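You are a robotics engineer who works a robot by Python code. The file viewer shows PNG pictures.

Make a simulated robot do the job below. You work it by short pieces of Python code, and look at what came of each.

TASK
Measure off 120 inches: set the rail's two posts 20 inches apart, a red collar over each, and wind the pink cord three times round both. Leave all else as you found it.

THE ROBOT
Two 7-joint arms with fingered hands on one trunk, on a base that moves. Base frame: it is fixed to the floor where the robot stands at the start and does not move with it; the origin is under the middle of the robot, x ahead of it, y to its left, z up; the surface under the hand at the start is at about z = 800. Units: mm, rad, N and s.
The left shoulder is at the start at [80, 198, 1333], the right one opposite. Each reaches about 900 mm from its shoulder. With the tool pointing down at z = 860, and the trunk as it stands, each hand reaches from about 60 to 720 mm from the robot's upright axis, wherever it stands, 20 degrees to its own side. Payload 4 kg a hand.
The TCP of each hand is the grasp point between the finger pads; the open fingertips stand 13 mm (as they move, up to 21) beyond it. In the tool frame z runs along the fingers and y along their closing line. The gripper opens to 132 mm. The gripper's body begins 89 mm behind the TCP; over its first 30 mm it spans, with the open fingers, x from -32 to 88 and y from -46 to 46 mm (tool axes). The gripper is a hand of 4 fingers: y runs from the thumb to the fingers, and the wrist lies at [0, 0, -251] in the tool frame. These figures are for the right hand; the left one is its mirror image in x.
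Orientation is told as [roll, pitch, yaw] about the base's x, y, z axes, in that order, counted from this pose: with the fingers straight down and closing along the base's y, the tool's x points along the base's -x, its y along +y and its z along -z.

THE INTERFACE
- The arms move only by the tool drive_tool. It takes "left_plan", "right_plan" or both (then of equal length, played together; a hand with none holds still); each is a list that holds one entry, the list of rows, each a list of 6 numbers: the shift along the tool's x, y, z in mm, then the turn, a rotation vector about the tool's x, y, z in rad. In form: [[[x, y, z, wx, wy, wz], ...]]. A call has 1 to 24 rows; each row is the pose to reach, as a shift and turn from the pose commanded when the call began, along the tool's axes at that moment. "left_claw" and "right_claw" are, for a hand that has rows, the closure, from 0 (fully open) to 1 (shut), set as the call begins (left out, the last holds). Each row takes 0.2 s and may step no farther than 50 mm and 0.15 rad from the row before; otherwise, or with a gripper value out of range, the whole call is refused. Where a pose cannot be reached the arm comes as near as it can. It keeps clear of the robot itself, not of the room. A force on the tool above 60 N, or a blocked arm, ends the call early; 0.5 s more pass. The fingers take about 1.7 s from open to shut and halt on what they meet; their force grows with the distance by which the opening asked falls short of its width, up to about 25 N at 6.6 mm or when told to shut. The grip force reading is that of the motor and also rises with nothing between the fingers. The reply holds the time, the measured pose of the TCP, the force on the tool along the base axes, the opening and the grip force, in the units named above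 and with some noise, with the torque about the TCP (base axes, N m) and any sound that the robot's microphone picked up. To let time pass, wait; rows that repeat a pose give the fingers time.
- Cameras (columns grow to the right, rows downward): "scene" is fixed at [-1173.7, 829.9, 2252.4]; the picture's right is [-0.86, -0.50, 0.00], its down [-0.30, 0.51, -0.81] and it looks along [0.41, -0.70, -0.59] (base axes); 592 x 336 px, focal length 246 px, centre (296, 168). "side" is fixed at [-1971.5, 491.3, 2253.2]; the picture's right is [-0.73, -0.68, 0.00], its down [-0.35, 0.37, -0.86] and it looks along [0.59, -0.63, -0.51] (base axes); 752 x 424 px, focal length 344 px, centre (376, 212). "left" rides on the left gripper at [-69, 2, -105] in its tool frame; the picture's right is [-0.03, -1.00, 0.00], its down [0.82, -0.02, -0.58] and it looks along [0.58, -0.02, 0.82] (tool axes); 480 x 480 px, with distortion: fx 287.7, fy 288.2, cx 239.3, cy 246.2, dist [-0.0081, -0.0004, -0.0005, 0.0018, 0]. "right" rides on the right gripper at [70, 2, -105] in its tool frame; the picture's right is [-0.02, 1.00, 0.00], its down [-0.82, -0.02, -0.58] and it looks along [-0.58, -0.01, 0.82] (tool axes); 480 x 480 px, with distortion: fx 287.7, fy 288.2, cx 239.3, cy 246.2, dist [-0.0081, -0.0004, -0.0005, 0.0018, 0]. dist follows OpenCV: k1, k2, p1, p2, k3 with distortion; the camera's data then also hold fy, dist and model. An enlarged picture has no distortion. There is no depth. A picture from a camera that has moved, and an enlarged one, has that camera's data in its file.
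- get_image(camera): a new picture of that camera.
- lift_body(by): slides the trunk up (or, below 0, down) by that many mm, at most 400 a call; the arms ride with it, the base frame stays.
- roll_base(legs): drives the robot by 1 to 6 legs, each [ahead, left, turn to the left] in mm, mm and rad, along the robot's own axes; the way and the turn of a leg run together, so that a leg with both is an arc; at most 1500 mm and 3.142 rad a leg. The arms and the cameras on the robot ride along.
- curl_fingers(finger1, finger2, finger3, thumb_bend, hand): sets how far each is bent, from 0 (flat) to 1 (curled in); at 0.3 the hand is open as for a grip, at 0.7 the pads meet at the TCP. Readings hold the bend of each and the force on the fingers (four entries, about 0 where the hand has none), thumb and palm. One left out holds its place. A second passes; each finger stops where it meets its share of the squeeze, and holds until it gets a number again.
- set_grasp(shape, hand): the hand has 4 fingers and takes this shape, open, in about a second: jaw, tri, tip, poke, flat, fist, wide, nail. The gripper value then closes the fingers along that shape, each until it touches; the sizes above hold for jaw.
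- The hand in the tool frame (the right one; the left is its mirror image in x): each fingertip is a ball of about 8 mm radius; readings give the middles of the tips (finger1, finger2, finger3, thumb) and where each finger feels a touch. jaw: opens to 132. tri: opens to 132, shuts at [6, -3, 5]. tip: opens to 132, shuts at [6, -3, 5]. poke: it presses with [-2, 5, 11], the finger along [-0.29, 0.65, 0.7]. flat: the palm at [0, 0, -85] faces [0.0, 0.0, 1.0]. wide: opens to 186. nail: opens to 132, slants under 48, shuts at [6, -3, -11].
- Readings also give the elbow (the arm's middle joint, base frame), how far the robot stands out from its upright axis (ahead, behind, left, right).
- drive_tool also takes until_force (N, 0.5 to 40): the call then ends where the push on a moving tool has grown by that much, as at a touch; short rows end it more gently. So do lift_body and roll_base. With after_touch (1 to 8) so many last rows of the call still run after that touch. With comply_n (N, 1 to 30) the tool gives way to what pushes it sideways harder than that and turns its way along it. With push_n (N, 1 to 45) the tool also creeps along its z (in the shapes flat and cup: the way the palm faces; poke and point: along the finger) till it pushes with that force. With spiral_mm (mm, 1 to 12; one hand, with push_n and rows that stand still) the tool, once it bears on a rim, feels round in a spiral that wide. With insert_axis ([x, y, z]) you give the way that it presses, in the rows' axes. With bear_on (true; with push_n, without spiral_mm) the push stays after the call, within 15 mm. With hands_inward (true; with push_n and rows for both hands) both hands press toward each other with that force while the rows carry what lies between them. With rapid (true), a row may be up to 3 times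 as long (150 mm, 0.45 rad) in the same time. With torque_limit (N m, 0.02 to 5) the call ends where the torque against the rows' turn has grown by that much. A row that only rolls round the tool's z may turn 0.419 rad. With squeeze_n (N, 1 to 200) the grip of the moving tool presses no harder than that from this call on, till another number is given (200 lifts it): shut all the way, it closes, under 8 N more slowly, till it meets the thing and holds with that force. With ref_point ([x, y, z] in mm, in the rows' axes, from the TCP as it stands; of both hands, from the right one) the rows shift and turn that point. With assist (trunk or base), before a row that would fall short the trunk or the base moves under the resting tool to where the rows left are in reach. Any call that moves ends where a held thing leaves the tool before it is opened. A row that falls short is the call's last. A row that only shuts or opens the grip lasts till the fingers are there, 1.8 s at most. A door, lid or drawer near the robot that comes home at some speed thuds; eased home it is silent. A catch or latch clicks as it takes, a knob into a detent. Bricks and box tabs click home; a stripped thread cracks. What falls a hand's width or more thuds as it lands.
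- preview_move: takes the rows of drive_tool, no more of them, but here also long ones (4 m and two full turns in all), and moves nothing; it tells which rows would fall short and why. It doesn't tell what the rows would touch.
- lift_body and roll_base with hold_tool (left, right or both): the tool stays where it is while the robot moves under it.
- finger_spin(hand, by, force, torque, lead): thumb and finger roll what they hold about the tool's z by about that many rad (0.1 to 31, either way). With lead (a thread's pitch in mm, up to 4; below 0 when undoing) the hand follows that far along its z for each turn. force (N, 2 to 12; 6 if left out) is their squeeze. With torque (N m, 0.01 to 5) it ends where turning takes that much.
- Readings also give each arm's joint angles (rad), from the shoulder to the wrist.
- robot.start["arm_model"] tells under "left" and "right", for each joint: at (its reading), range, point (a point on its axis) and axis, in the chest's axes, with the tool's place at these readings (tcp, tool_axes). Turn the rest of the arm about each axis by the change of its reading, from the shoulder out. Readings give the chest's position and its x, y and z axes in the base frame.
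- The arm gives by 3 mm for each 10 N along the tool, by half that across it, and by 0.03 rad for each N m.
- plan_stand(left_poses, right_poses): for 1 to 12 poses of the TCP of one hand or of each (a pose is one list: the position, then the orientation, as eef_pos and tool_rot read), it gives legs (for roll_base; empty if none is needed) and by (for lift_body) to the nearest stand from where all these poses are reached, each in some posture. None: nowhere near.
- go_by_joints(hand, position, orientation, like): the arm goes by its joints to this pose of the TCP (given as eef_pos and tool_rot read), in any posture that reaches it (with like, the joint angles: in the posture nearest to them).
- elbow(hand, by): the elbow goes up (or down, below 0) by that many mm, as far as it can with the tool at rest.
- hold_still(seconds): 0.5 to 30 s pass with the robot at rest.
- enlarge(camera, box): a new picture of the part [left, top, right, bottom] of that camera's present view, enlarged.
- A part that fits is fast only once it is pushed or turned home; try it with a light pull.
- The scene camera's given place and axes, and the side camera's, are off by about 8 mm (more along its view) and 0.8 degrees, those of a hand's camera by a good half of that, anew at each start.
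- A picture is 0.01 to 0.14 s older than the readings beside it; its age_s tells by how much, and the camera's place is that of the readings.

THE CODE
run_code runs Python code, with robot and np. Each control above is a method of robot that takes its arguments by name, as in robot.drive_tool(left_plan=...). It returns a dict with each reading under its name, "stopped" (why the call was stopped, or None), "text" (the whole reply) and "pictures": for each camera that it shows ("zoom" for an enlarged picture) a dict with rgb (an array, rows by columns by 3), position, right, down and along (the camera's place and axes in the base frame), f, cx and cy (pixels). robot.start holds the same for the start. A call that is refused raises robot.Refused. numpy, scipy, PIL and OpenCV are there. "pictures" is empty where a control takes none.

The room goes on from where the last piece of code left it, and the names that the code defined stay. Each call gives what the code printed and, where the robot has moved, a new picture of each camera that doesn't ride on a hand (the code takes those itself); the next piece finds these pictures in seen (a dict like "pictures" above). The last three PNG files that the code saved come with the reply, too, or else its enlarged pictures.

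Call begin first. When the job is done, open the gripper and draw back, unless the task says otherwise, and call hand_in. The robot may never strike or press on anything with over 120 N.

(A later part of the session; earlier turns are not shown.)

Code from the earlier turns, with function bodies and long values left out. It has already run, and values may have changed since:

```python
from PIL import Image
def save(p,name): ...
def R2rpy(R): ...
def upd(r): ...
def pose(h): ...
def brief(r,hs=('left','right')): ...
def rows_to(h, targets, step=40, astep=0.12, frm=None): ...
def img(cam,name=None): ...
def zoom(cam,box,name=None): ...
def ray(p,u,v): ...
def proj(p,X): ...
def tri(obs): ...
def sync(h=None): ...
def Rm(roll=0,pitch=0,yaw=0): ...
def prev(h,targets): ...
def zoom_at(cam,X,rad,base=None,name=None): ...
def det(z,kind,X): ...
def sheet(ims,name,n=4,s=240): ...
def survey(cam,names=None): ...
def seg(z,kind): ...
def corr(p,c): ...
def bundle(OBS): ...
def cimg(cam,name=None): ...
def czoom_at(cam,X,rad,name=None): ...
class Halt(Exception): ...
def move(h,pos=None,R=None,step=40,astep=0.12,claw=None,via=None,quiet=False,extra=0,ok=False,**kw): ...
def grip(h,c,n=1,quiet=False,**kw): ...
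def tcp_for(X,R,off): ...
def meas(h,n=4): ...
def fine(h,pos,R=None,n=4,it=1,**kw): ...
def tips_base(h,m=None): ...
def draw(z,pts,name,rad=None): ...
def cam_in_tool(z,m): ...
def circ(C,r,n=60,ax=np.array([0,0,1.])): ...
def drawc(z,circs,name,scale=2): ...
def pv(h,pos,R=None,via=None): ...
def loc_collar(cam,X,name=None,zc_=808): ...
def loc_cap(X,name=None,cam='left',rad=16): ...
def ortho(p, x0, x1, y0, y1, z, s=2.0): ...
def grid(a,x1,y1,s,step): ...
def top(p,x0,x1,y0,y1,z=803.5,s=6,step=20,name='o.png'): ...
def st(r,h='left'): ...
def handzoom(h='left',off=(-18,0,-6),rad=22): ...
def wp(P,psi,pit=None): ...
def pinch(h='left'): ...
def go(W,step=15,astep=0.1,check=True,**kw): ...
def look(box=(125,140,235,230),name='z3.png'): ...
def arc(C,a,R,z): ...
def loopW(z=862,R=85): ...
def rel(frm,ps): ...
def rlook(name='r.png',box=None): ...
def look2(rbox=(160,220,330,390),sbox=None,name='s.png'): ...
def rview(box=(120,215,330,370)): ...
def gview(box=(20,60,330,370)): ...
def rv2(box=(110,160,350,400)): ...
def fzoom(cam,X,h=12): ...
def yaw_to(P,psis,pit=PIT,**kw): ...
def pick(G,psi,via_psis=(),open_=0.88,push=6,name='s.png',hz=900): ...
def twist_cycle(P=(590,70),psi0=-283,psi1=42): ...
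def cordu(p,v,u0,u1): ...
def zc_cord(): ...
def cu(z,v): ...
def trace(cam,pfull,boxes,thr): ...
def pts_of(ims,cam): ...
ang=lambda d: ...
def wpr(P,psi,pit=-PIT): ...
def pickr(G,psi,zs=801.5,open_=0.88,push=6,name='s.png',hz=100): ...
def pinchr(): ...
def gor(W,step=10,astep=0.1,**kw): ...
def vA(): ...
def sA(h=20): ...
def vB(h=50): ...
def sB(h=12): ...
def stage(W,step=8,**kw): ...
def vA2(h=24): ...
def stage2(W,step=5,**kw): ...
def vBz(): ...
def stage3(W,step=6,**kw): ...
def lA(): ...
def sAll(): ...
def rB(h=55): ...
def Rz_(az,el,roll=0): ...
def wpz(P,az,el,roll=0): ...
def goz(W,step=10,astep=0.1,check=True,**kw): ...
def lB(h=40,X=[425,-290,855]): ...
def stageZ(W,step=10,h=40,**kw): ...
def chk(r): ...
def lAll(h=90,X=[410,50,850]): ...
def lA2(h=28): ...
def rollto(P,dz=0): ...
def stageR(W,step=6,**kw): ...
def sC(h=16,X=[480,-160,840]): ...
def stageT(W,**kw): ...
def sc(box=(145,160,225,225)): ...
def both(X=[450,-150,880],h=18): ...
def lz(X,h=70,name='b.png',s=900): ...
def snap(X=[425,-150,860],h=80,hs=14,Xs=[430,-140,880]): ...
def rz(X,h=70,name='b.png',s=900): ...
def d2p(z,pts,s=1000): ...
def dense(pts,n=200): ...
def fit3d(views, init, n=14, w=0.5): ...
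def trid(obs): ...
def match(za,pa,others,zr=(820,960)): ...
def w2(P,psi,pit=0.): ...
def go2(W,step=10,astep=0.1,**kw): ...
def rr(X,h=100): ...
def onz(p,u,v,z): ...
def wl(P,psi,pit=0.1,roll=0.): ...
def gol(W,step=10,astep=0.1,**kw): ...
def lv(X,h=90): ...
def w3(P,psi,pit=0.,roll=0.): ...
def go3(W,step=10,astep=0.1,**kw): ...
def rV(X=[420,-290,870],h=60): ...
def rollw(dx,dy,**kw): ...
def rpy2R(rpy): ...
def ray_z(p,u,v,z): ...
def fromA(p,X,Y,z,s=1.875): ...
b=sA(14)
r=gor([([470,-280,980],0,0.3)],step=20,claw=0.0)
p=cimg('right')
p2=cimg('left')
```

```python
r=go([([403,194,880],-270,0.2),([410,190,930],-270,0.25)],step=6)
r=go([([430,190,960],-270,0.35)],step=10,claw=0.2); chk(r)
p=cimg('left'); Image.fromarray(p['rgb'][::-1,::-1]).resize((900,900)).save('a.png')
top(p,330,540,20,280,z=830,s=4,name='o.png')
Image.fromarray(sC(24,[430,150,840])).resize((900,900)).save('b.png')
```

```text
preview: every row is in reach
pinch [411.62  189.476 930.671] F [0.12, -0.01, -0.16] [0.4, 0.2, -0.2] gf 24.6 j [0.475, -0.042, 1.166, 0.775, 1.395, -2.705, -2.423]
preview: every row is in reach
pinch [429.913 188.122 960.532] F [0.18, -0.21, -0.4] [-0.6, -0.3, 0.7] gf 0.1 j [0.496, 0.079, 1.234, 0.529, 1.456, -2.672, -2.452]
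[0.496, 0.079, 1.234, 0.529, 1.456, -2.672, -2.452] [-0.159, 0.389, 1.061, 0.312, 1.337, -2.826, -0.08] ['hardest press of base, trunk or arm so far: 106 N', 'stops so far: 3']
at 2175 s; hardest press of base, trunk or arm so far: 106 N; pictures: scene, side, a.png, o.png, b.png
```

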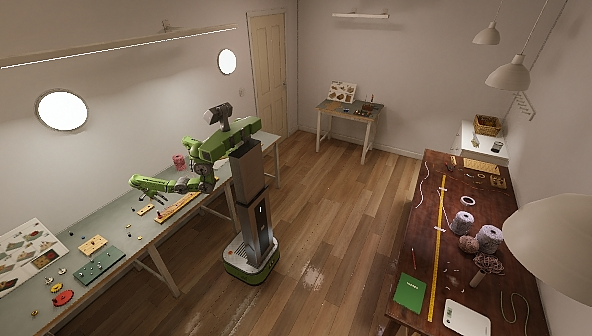

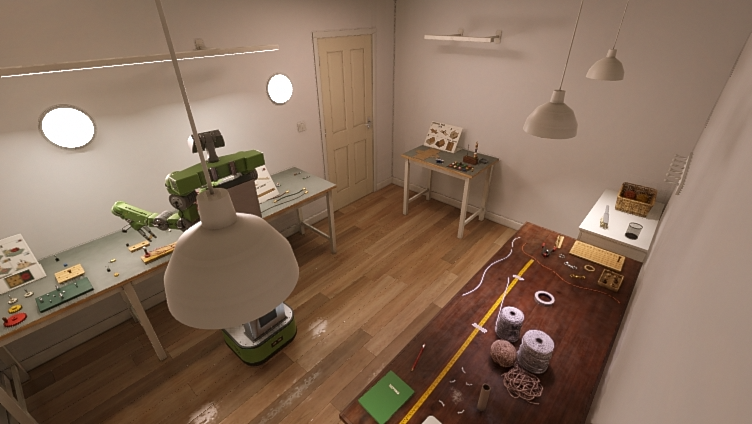

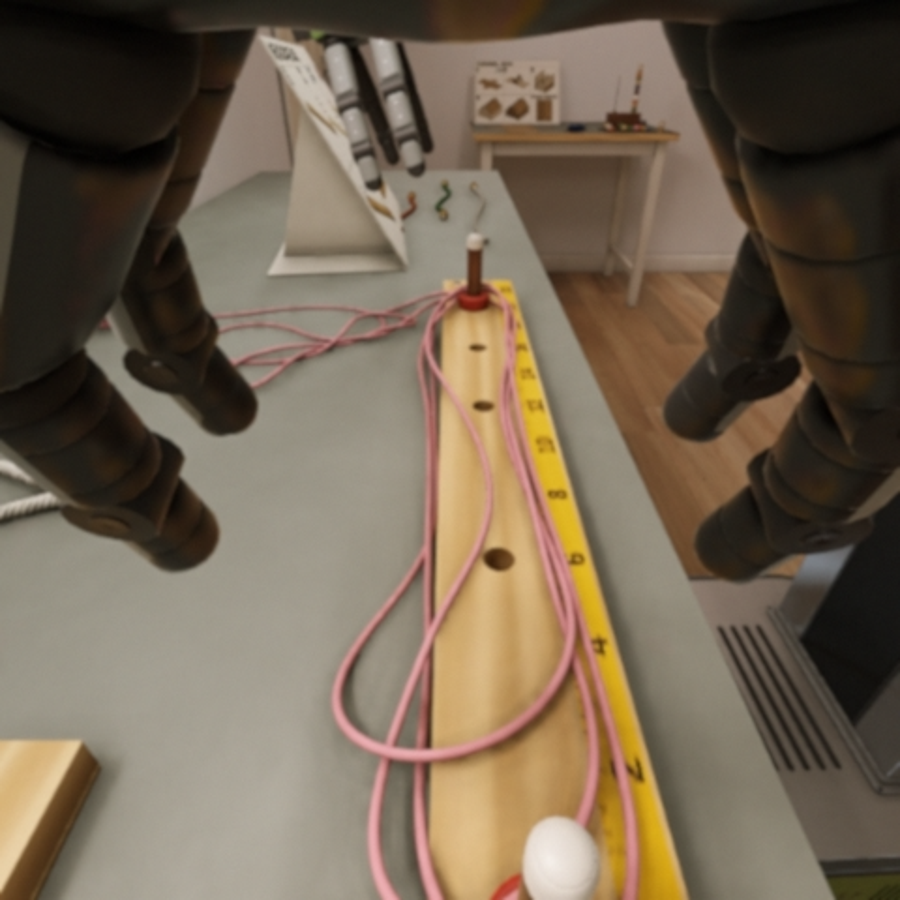

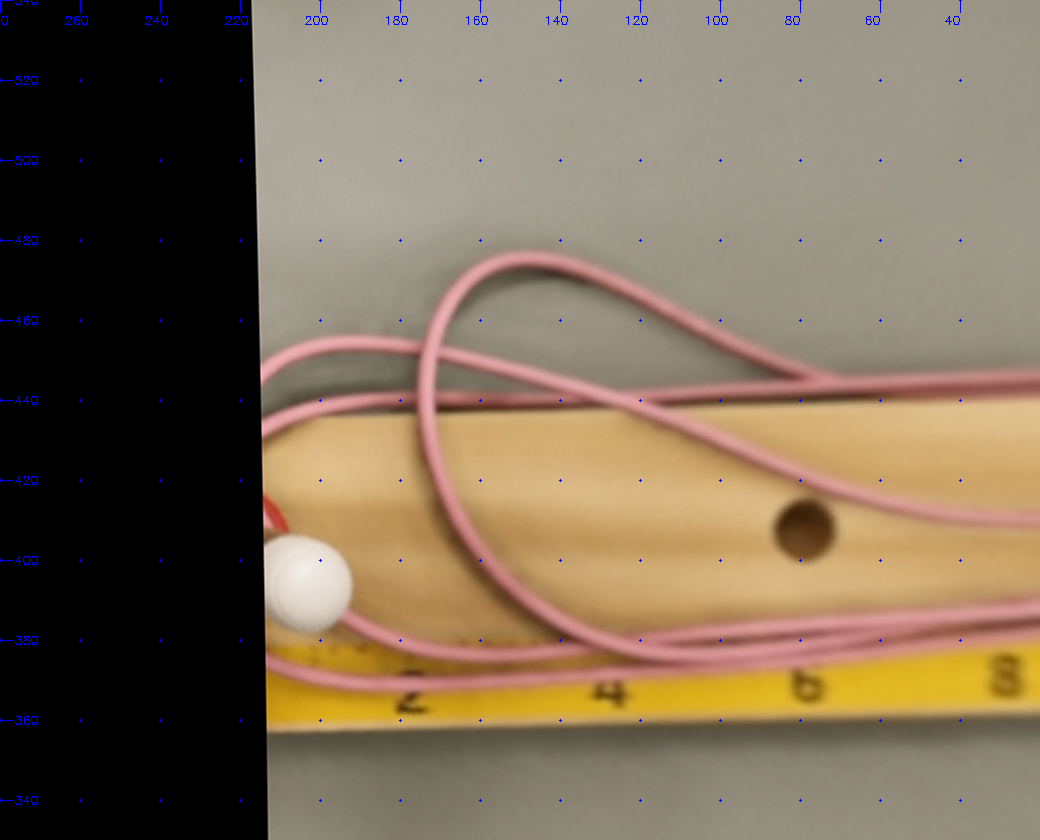

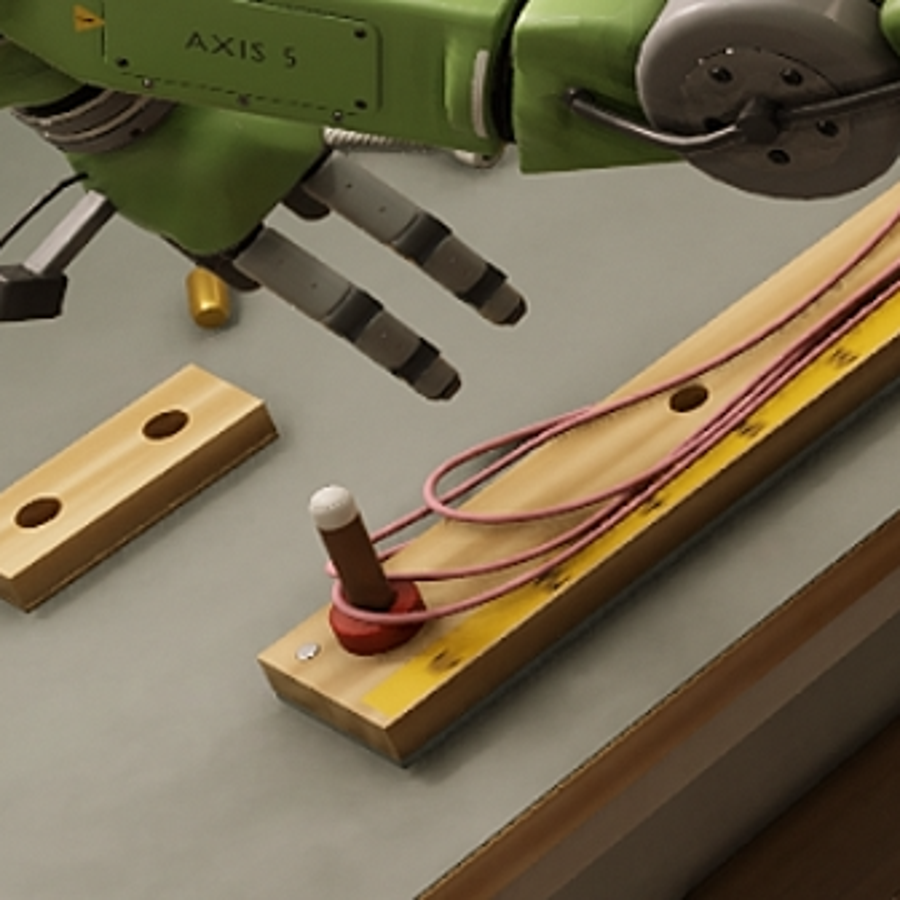

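```python
r=gor([([440,-250,970],45,0.0),([413,-240,935],90,-0.25)],step=20,astep=0.12,claw=0.2); chk(r)
p=cimg('right'); Image.fromarray(p['rgb'][::-1,::-1]).resize((900,900)).save('a.png')
top(p,350,520,-330,-100,z=832,s=4.5,name='o.png')
z=rz([413,-80,830],70,name='b.png')
```

```text
preview: every row is in reach
pinchr [ 412.556 -239.866  934.697] F [0.02, 0.29, 0.38] gf 0.0 j [-0.223, -0.136, 0.848, 1.368, 1.384, -2.66, -1.639]
[0.496, 0.084, 1.215, 0.539, 1.445, -2.662, -2.461] [-0.223, -0.136, 0.848, 1.368, 1.384, -2.66, -1.639] ['hardest press of base, trunk or arm so far: 106 N', 'stops so far: 3']
at 2178 s; hardest press of base, trunk or arm so far: 106 N; pictures: scene, side, a.png, o.png, b.png
```

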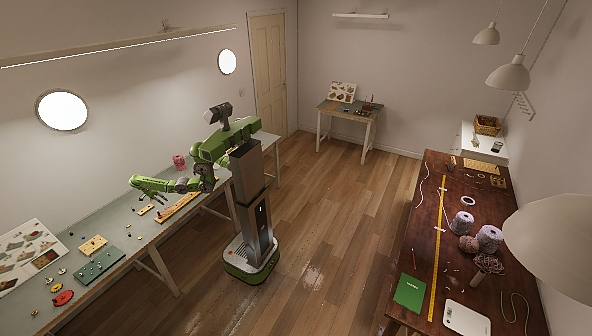

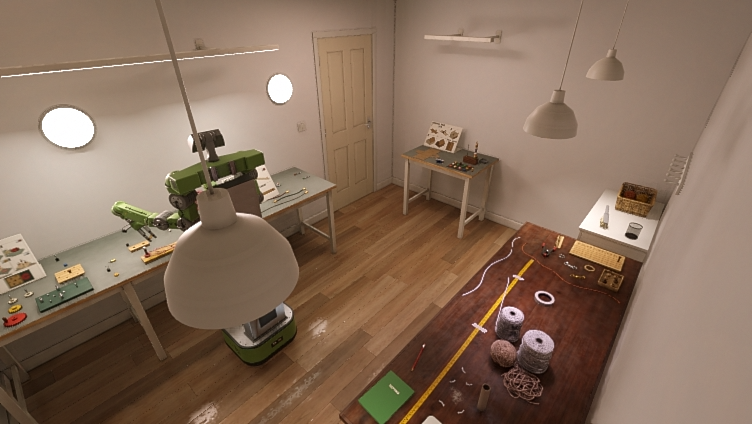

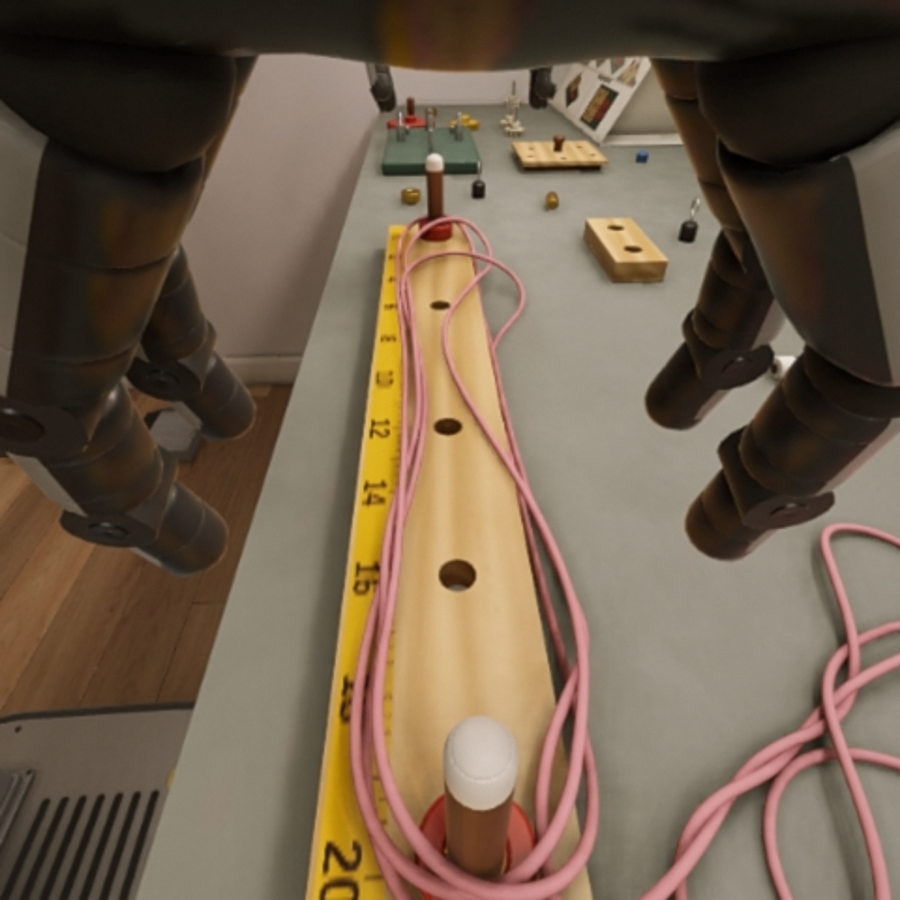

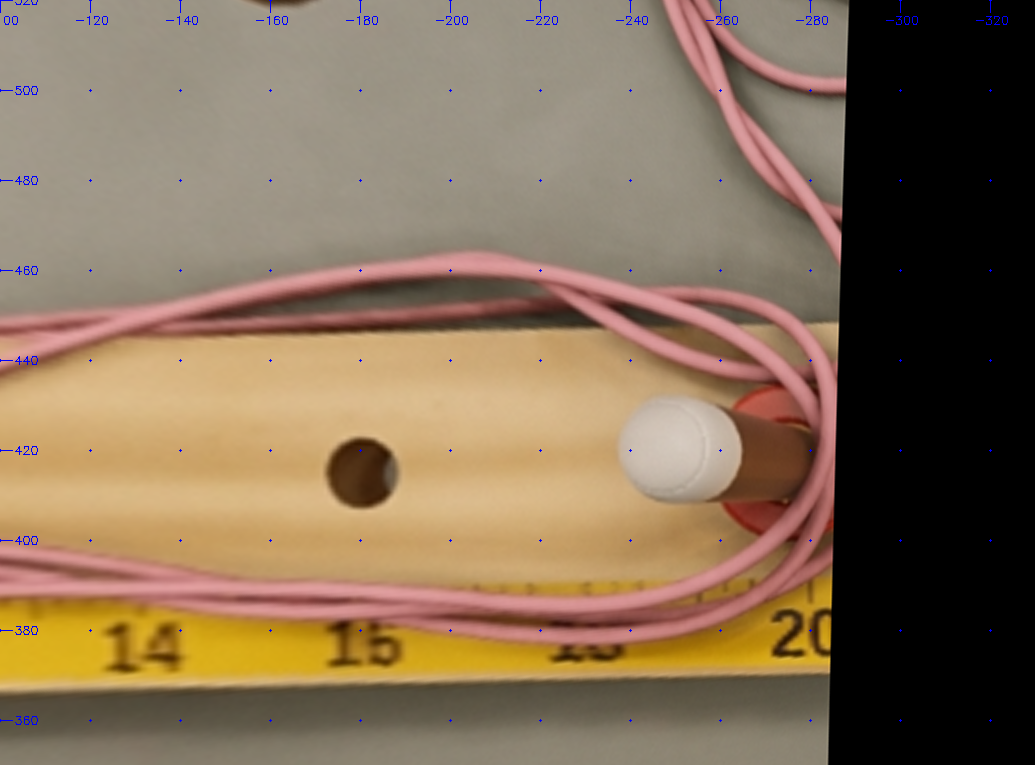

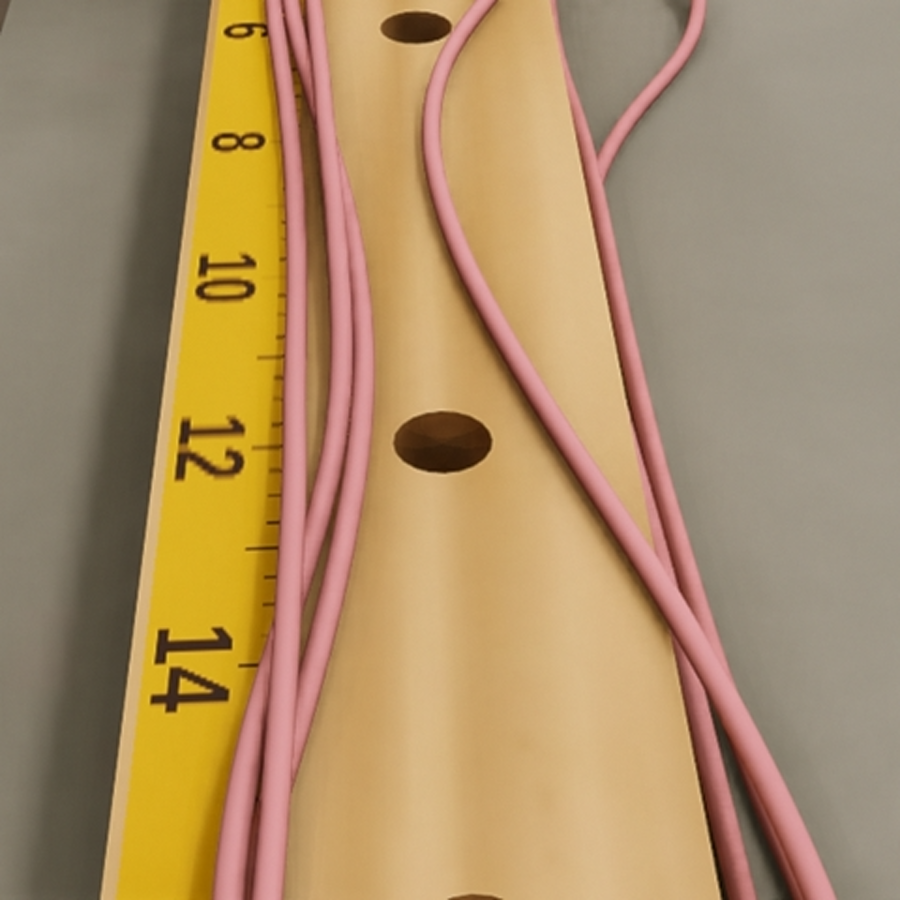

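```python
grip('right',1.0,n=8,squeeze_n=8,quiet=True)
r=gor([([417,-243,905],90,-0.12),([417,-247,851],90,-0.12)],step=8,until_force=4,ok=True); chk(r)
def rB(name=None):
    p=cimg('right'); a=p['rgb'][::-1,::-1].copy()
    if name: Image.fromarray(a).resize((900,900)).save(name)
    return a
rB('a.png')
r=go([([430,190,970],-200,0.16),([420,190,970],-100,0.16),([400,195,950],0,0.16),([390,195,930],30,0.16)],step=20,astep=0.14); chk(r)
p=cimg('left'); Image.fromarray(p['rgb'][::-1,::-1]).resize((900,900)).save('b.png')
top(p,330,500,120,280,z=832,s=5,name='o.png')
```

```text
preview: every row is in reach
pinchr [ 417.608 -246.771  850.724] F [0.05, -0.36, -0.01] gf 8.0 j [-0.283, -0.019, 0.525, 1.393, 1.004, -2.361, -1.897]
[0.496, 0.084, 1.215, 0.539, 1.447, -2.662, -2.461] [-0.283, -0.019, 0.525, 1.393, 1.004, -2.361, -1.897] ['hardest press of base, trunk or arm so far: 106 N', 'stops so far: 3']
preview: every row is in reach
pinch [391.09  193.715 929.607] F [-0.08, -0.13, 0.31] [-1.3, 0.1, -0.2] gf 0.1 j [0.422, -0.185, 1.609, 0.304, 0.929, -2.41, 2.543]
[0.422, -0.185, 1.609, 0.304, 0.929, -2.41, 2.543] [-0.283, -0.063, 0.635, 1.34, 1.023, -2.386, -1.876] ['hardest press of base, trunk or arm so far: 106 N', 'stops so far: 3']
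at 2197 s; hardest press of base, trunk or arm so far: 106 N; pictures: scene, side, a.png, b.png, o.png
```

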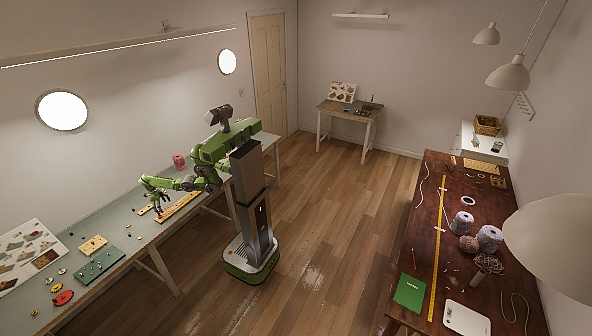

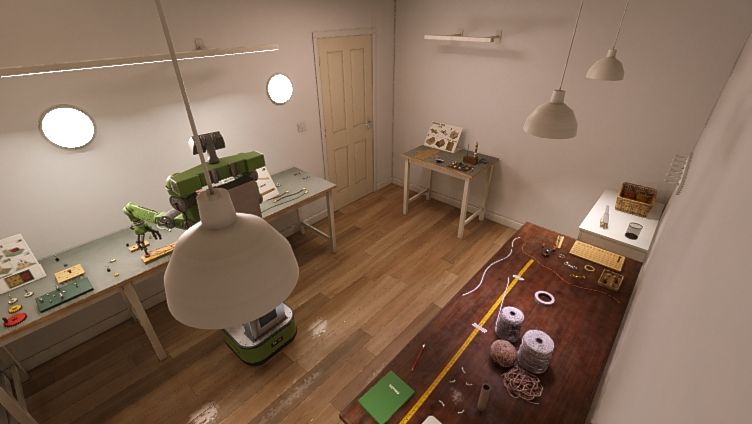

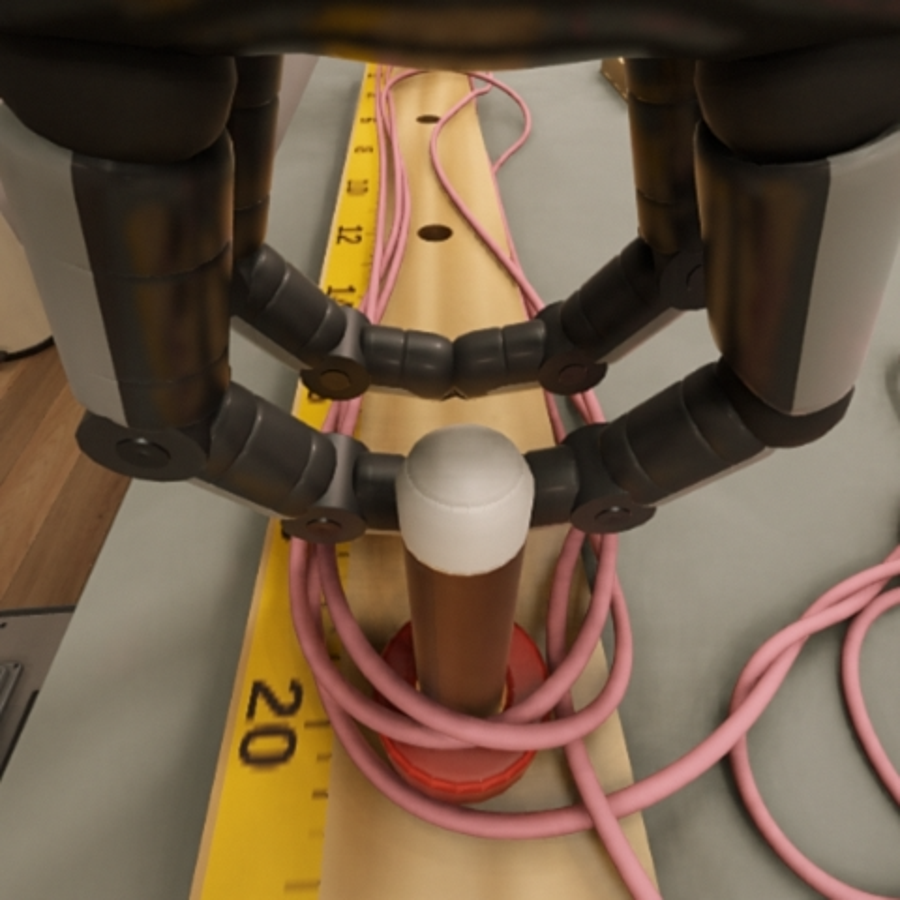

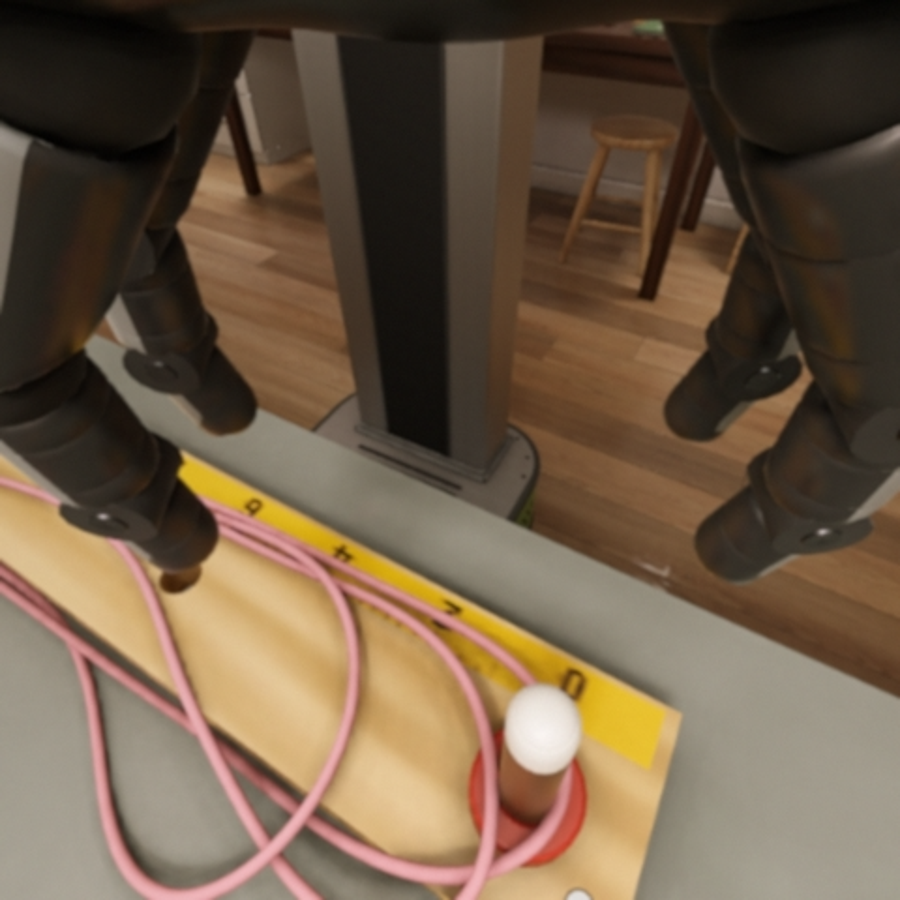

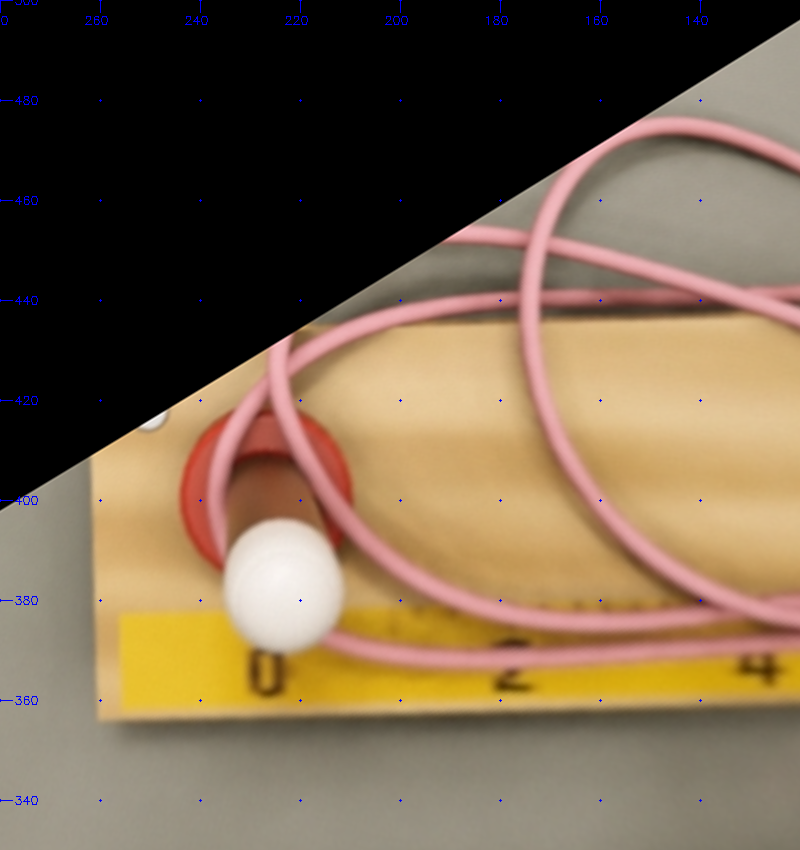

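```python
grip('left',0.88,n=7,quiet=True)
r=go([([384,194,915],42,0.16),([384,194,850],42,0.16)],step=10,until_force=5); chk(r)
def lH(name=None,box=(150,90,330,270)):
    z=zoom('left',list(box)); a=z['rgb'][::-1,::-1].copy()
    if name: Image.fromarray(a).resize((800,800)).save(name)
    return a
a=lH()
r=go([([384,194,833],42,0.16)],step=4,until_force=4,ok=True)
b=lH(); c=sA(10)
sheet([a,b,c],'s.png',3,600)
```

```text
preview: every row is in reach
pinch [385.437 190.335 850.279] F [0.02, -0.17, -0.06] [-0.6, -0.2, 0.1] gf 0.0 j [0.436, -0.204, 1.429, 0.363, 0.798, -2.169, 2.571]
[0.436, -0.204, 1.429, 0.363, 0.798, -2.169, 2.571] [-0.283, -0.065, 0.644, 1.34, 1.03, -2.398, -1.868] ['hardest press of base, trunk or arm so far: 106 N', 'stops so far: 3']
preview: every row is in reach
pinch [383.737 192.635 832.479] F [-0.3, 0.25, 0.35] [0.6, 0.1, -0.3] gf 0.1 j [0.436, -0.188, 1.372, 0.368, 0.764, -2.115, 2.538]
at 2205 s; hardest press of base, trunk or arm so far: 106 N; pictures: scene, side, s.png
```

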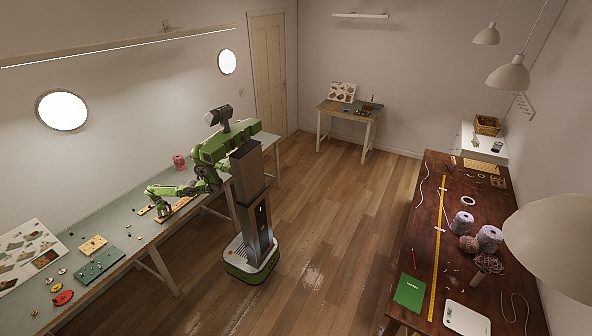

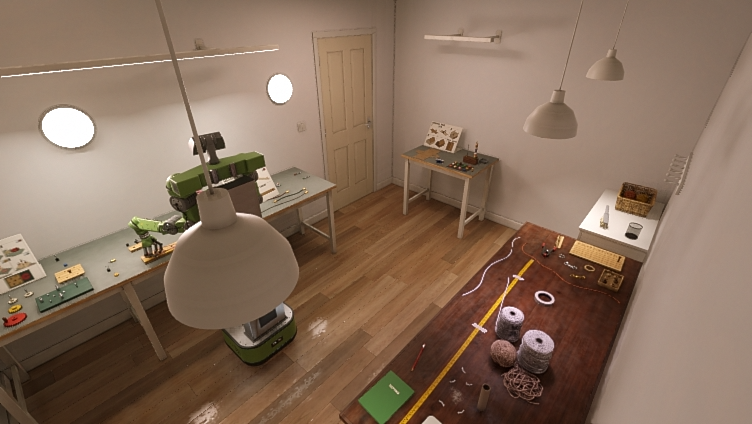

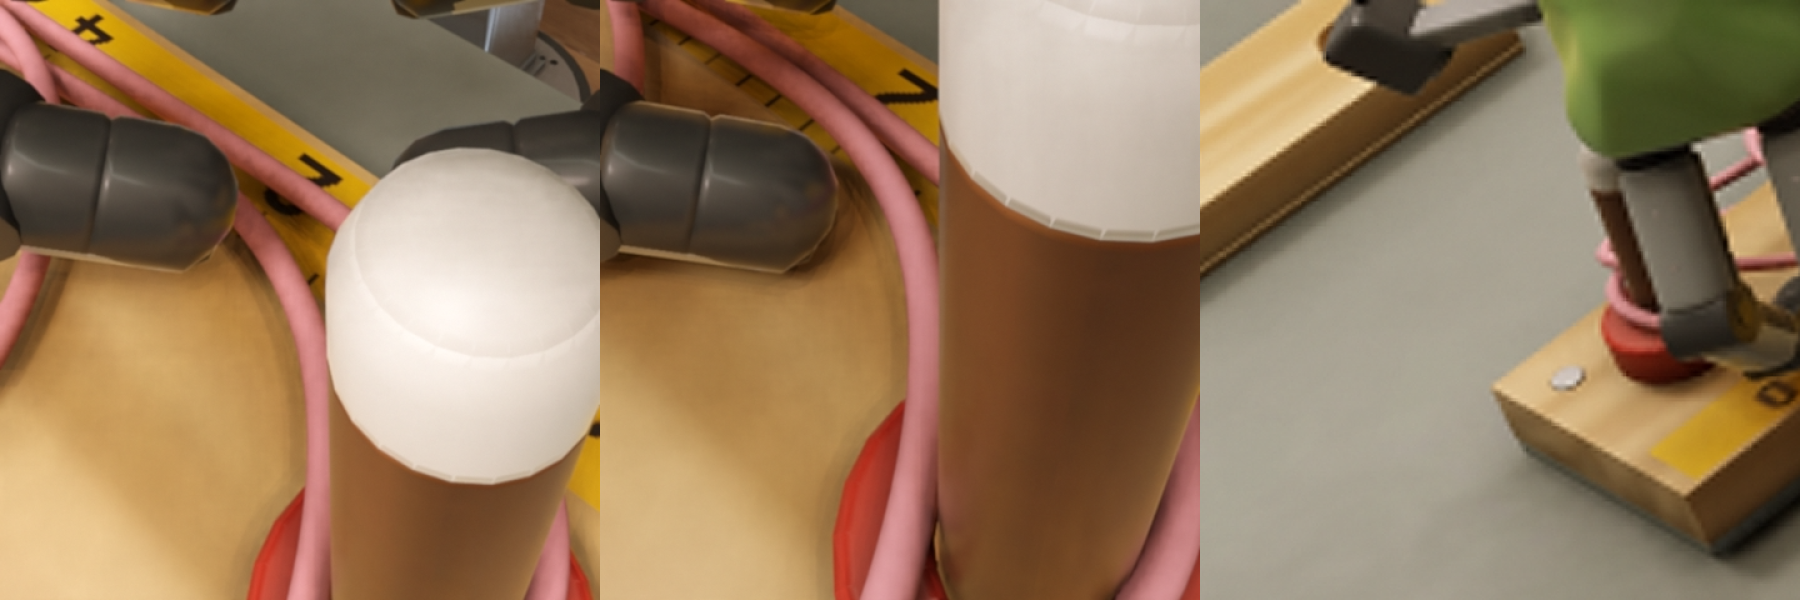

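```python
r=grip('left',1.0,n=12,squeeze_n=5,quiet=True); a=lH()
for sq in (12,200): r=grip('left',1.0,n=5,squeeze_n=sq,quiet=True)
print(r['left_fingertips'],r['left_grasp_force'])
r=go([([382,192,852],42,0.16)],step=5,until_force=4,ok=True)
b=lH(); 
p=cimg('left'); c=p['rgb'][::-1,::-1].copy()
sheet([a,b,c],'s.png',3,600)
```

```text
[[-18.0, 4.1, -11.5], [18.9, 4.7, -10.9], [18.2, -5.5, -10.7], [-19.8, -5.0, -11.8]] 24.7
preview: every row is in reach
pinch [382.837 190.035 852.179] F [-0.18, 0.22, 0.12] [-0.4, -0.1, 0.1] gf 24.6 j [0.435, -0.222, 1.45, 0.358, 0.798, -2.169, 2.573]
at 2212 s; hardest press of base, trunk or arm so far: 106 N; pictures: scene, side, s.png
```

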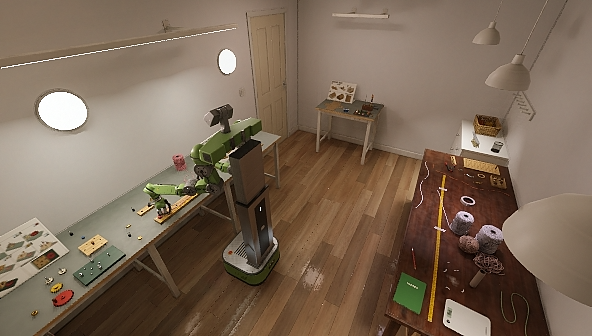

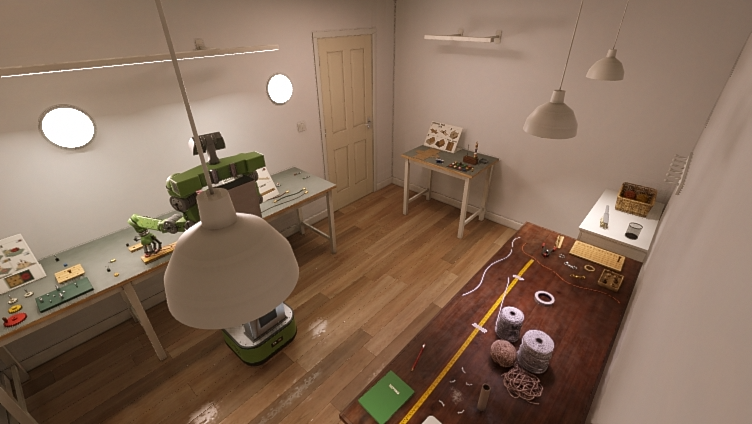

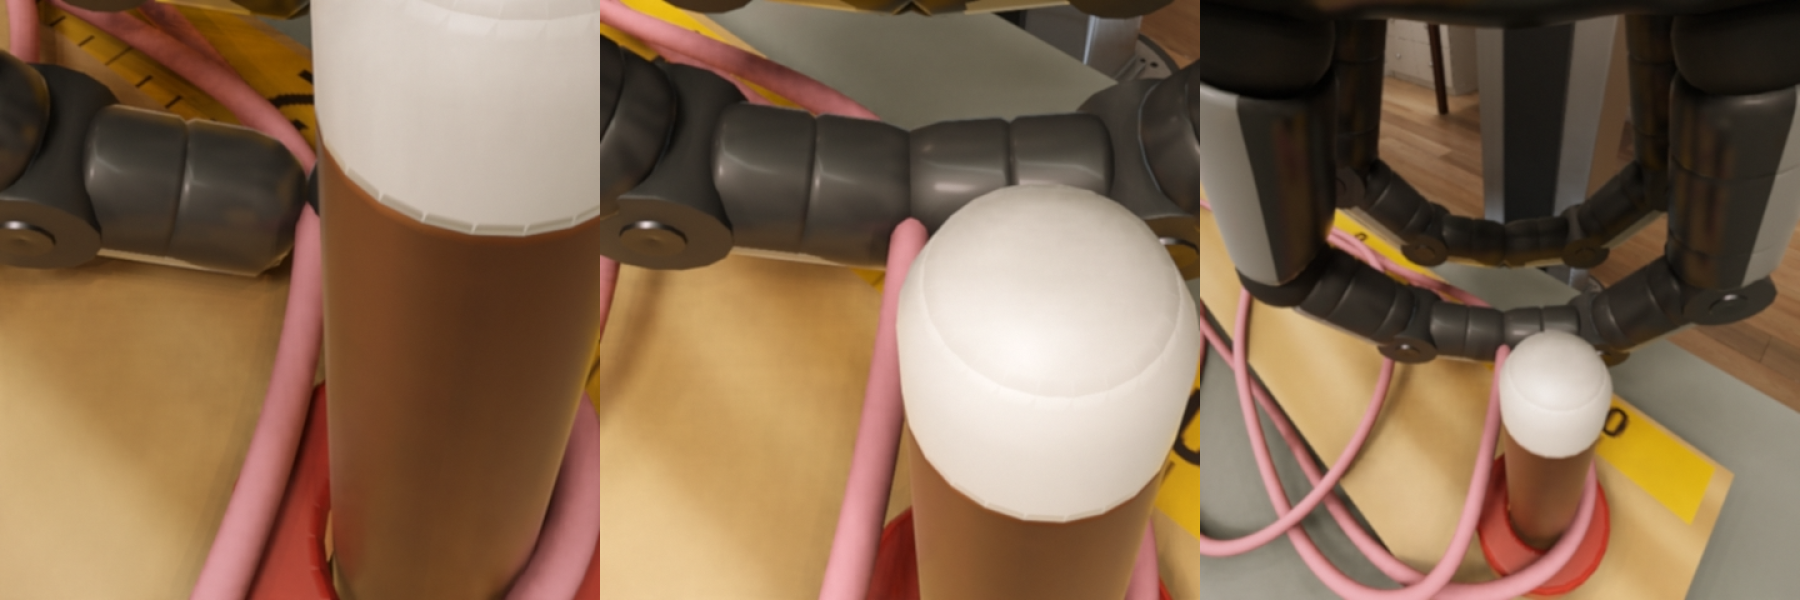

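```python
r=go([([381,195,890],35,0.16),([380,205,922],25,0.16)],step=6,until_force=4,ok=True)
def lF():
    p=cimg('left'); return p['rgb'][::-1,::-1].copy()
sheet([lF(),sC(22,[420,170,860]),rB()],'s.png',3,640)
```

```text
preview: every row is in reach
pinch [381.132 203.433 922.929] F [-0.03, -0.13, 0.27] [0.0, -0.2, 0.6] gf 25.0 j [0.449, -0.201, 1.562, 0.394, 0.951, -2.471, 2.464]
at 2219 s; hardest press of base, trunk or arm so far: 106 N; pictures: scene, side, s.png
```

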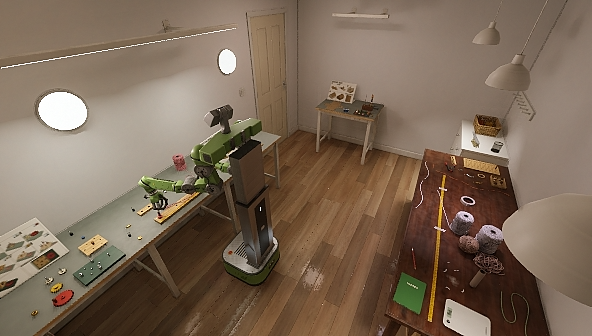

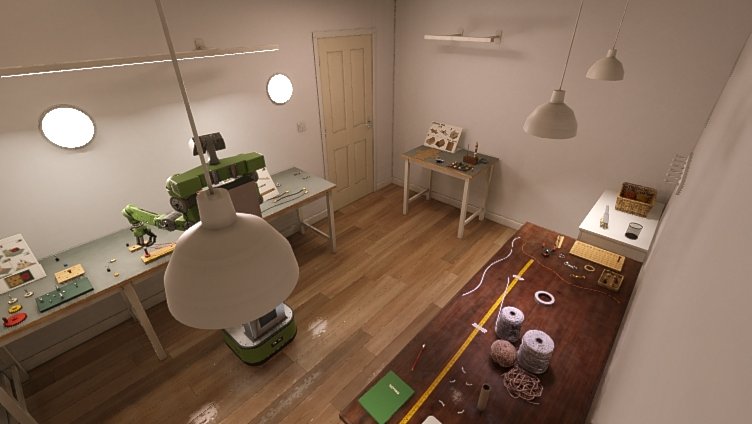

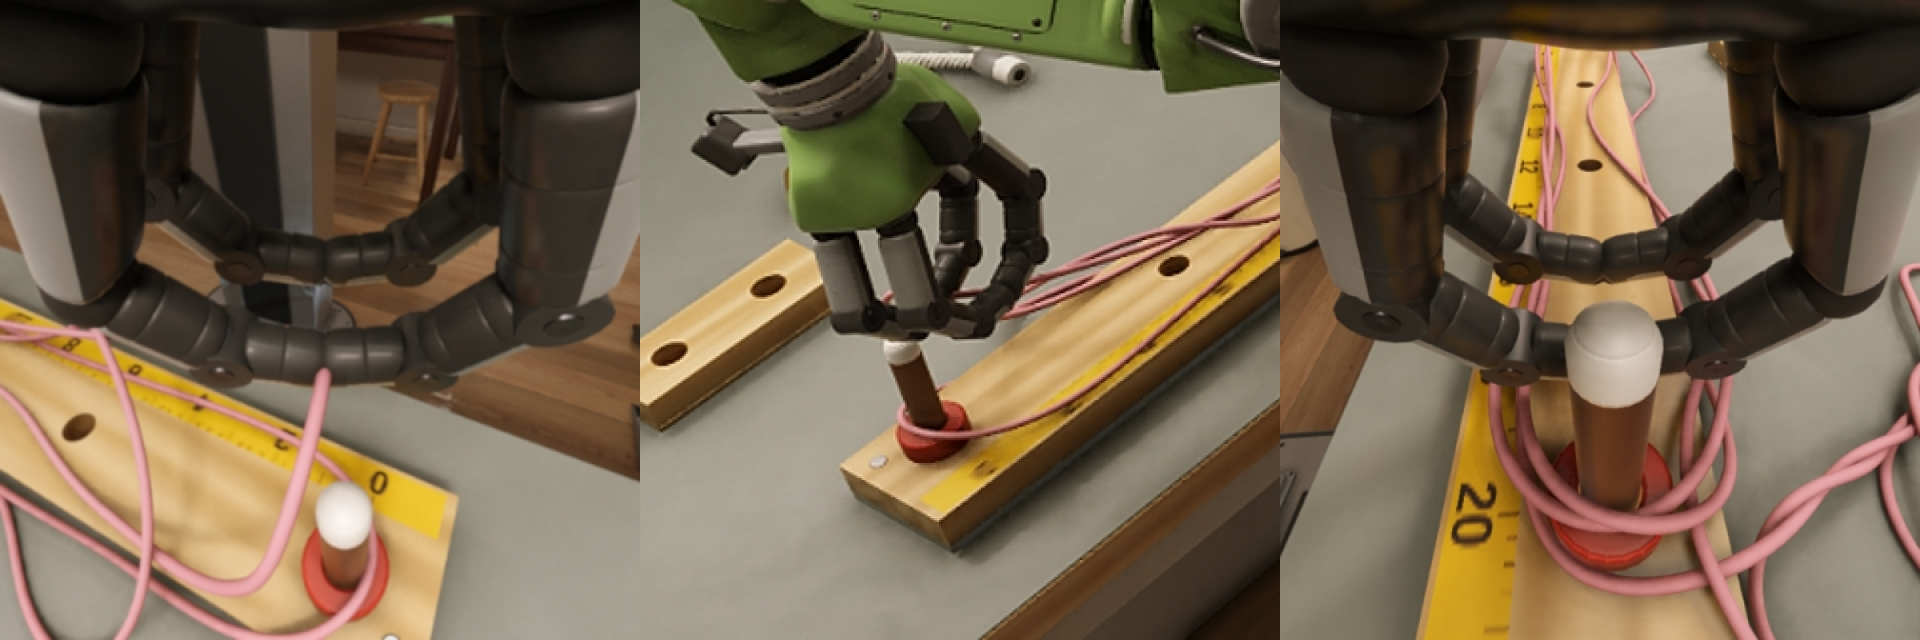

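```python
r=go([([376,230,922],20,0.16),([374,254,920],12,0.16)],step=5,until_force=4,ok=True)
sheet([lF(),sC(22,[420,190,860]),rB()],'s.png',3,640)
```

```text
preview: every row is in reach
pinch [373.859 252.785 919.854] F [-0.22, 0.32, -0.14] [-0.9, -0.3, -0.3] gf 25.2 j [0.538, -0.087, 1.422, 0.436, 0.908, -2.48, 2.143]
at 2222 s; hardest press of base, trunk or arm so far: 106 N; pictures: scene, side, s.png
```

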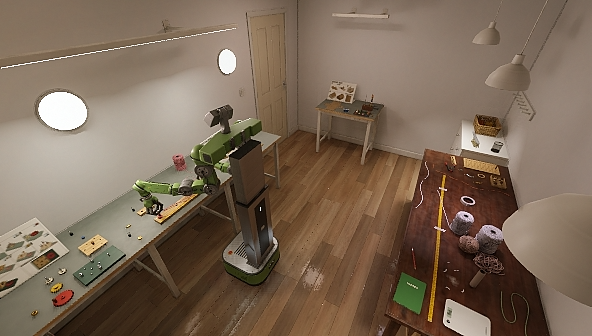

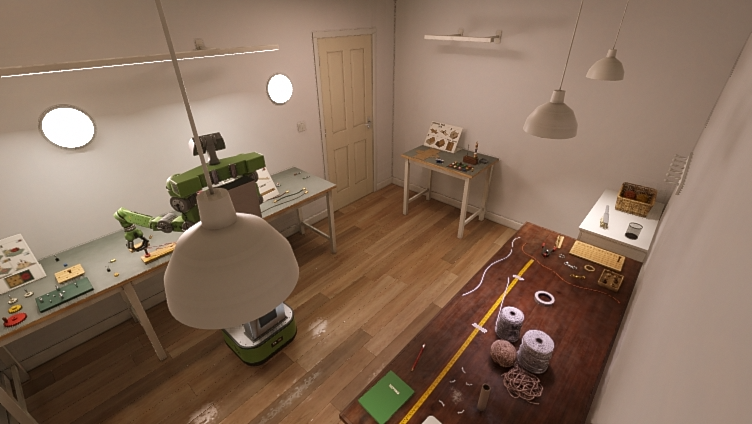

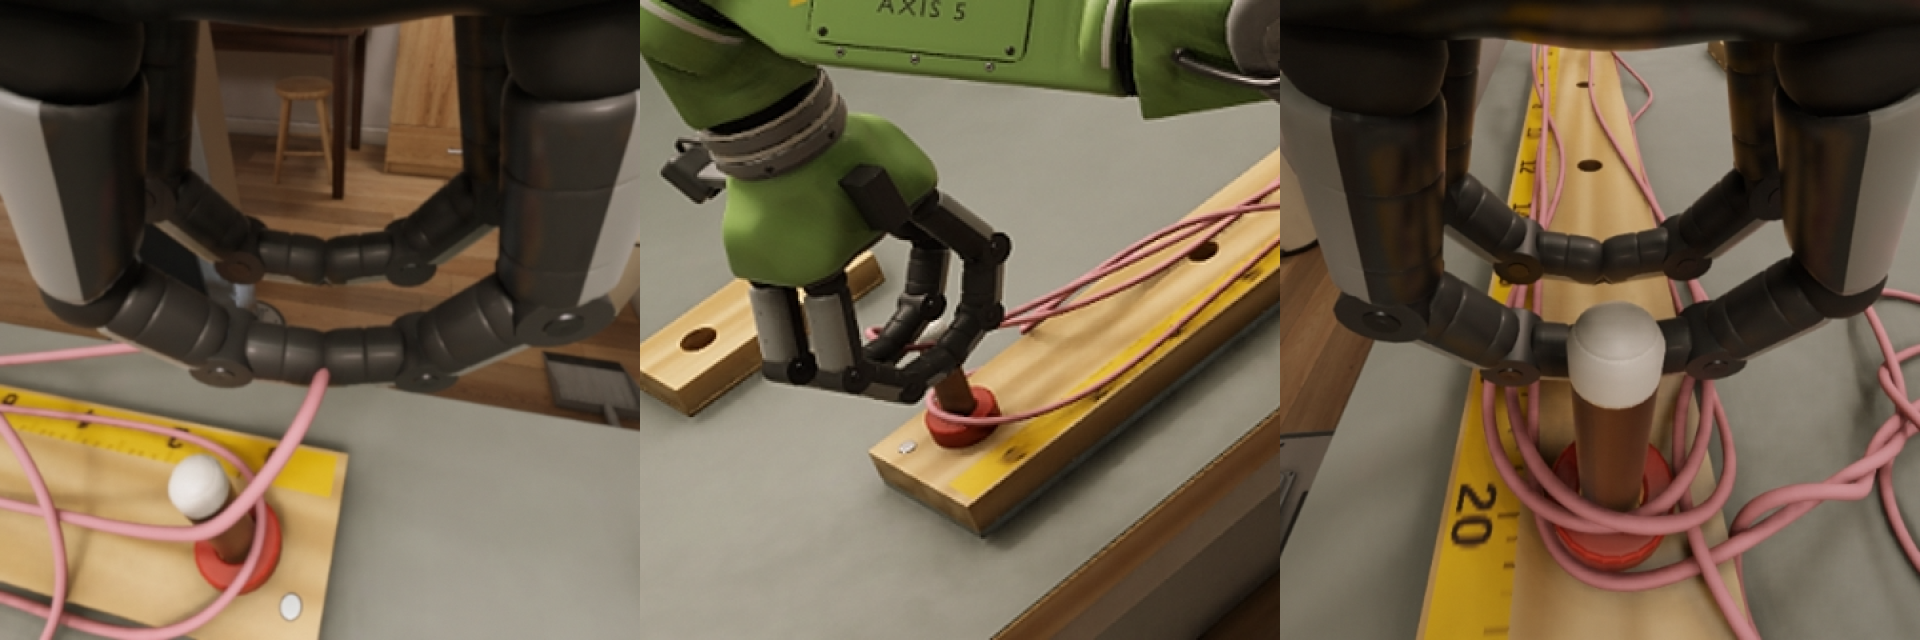

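```python
p=cimg('left'); print(p['position'])
a=top(p,340,470,160,290,z=895,s=5,name='o.png'); b=top(p,340,470,160,290,z=915,s=5,name='o.png')
sheet([a,b,sA(12)],'s.png',3,650)
```

```text
[ 436.996  269.832 1009.635]
at 2222 s; hardest press of base, trunk or arm so far: 106 N; pictures: o.png, s.png
```

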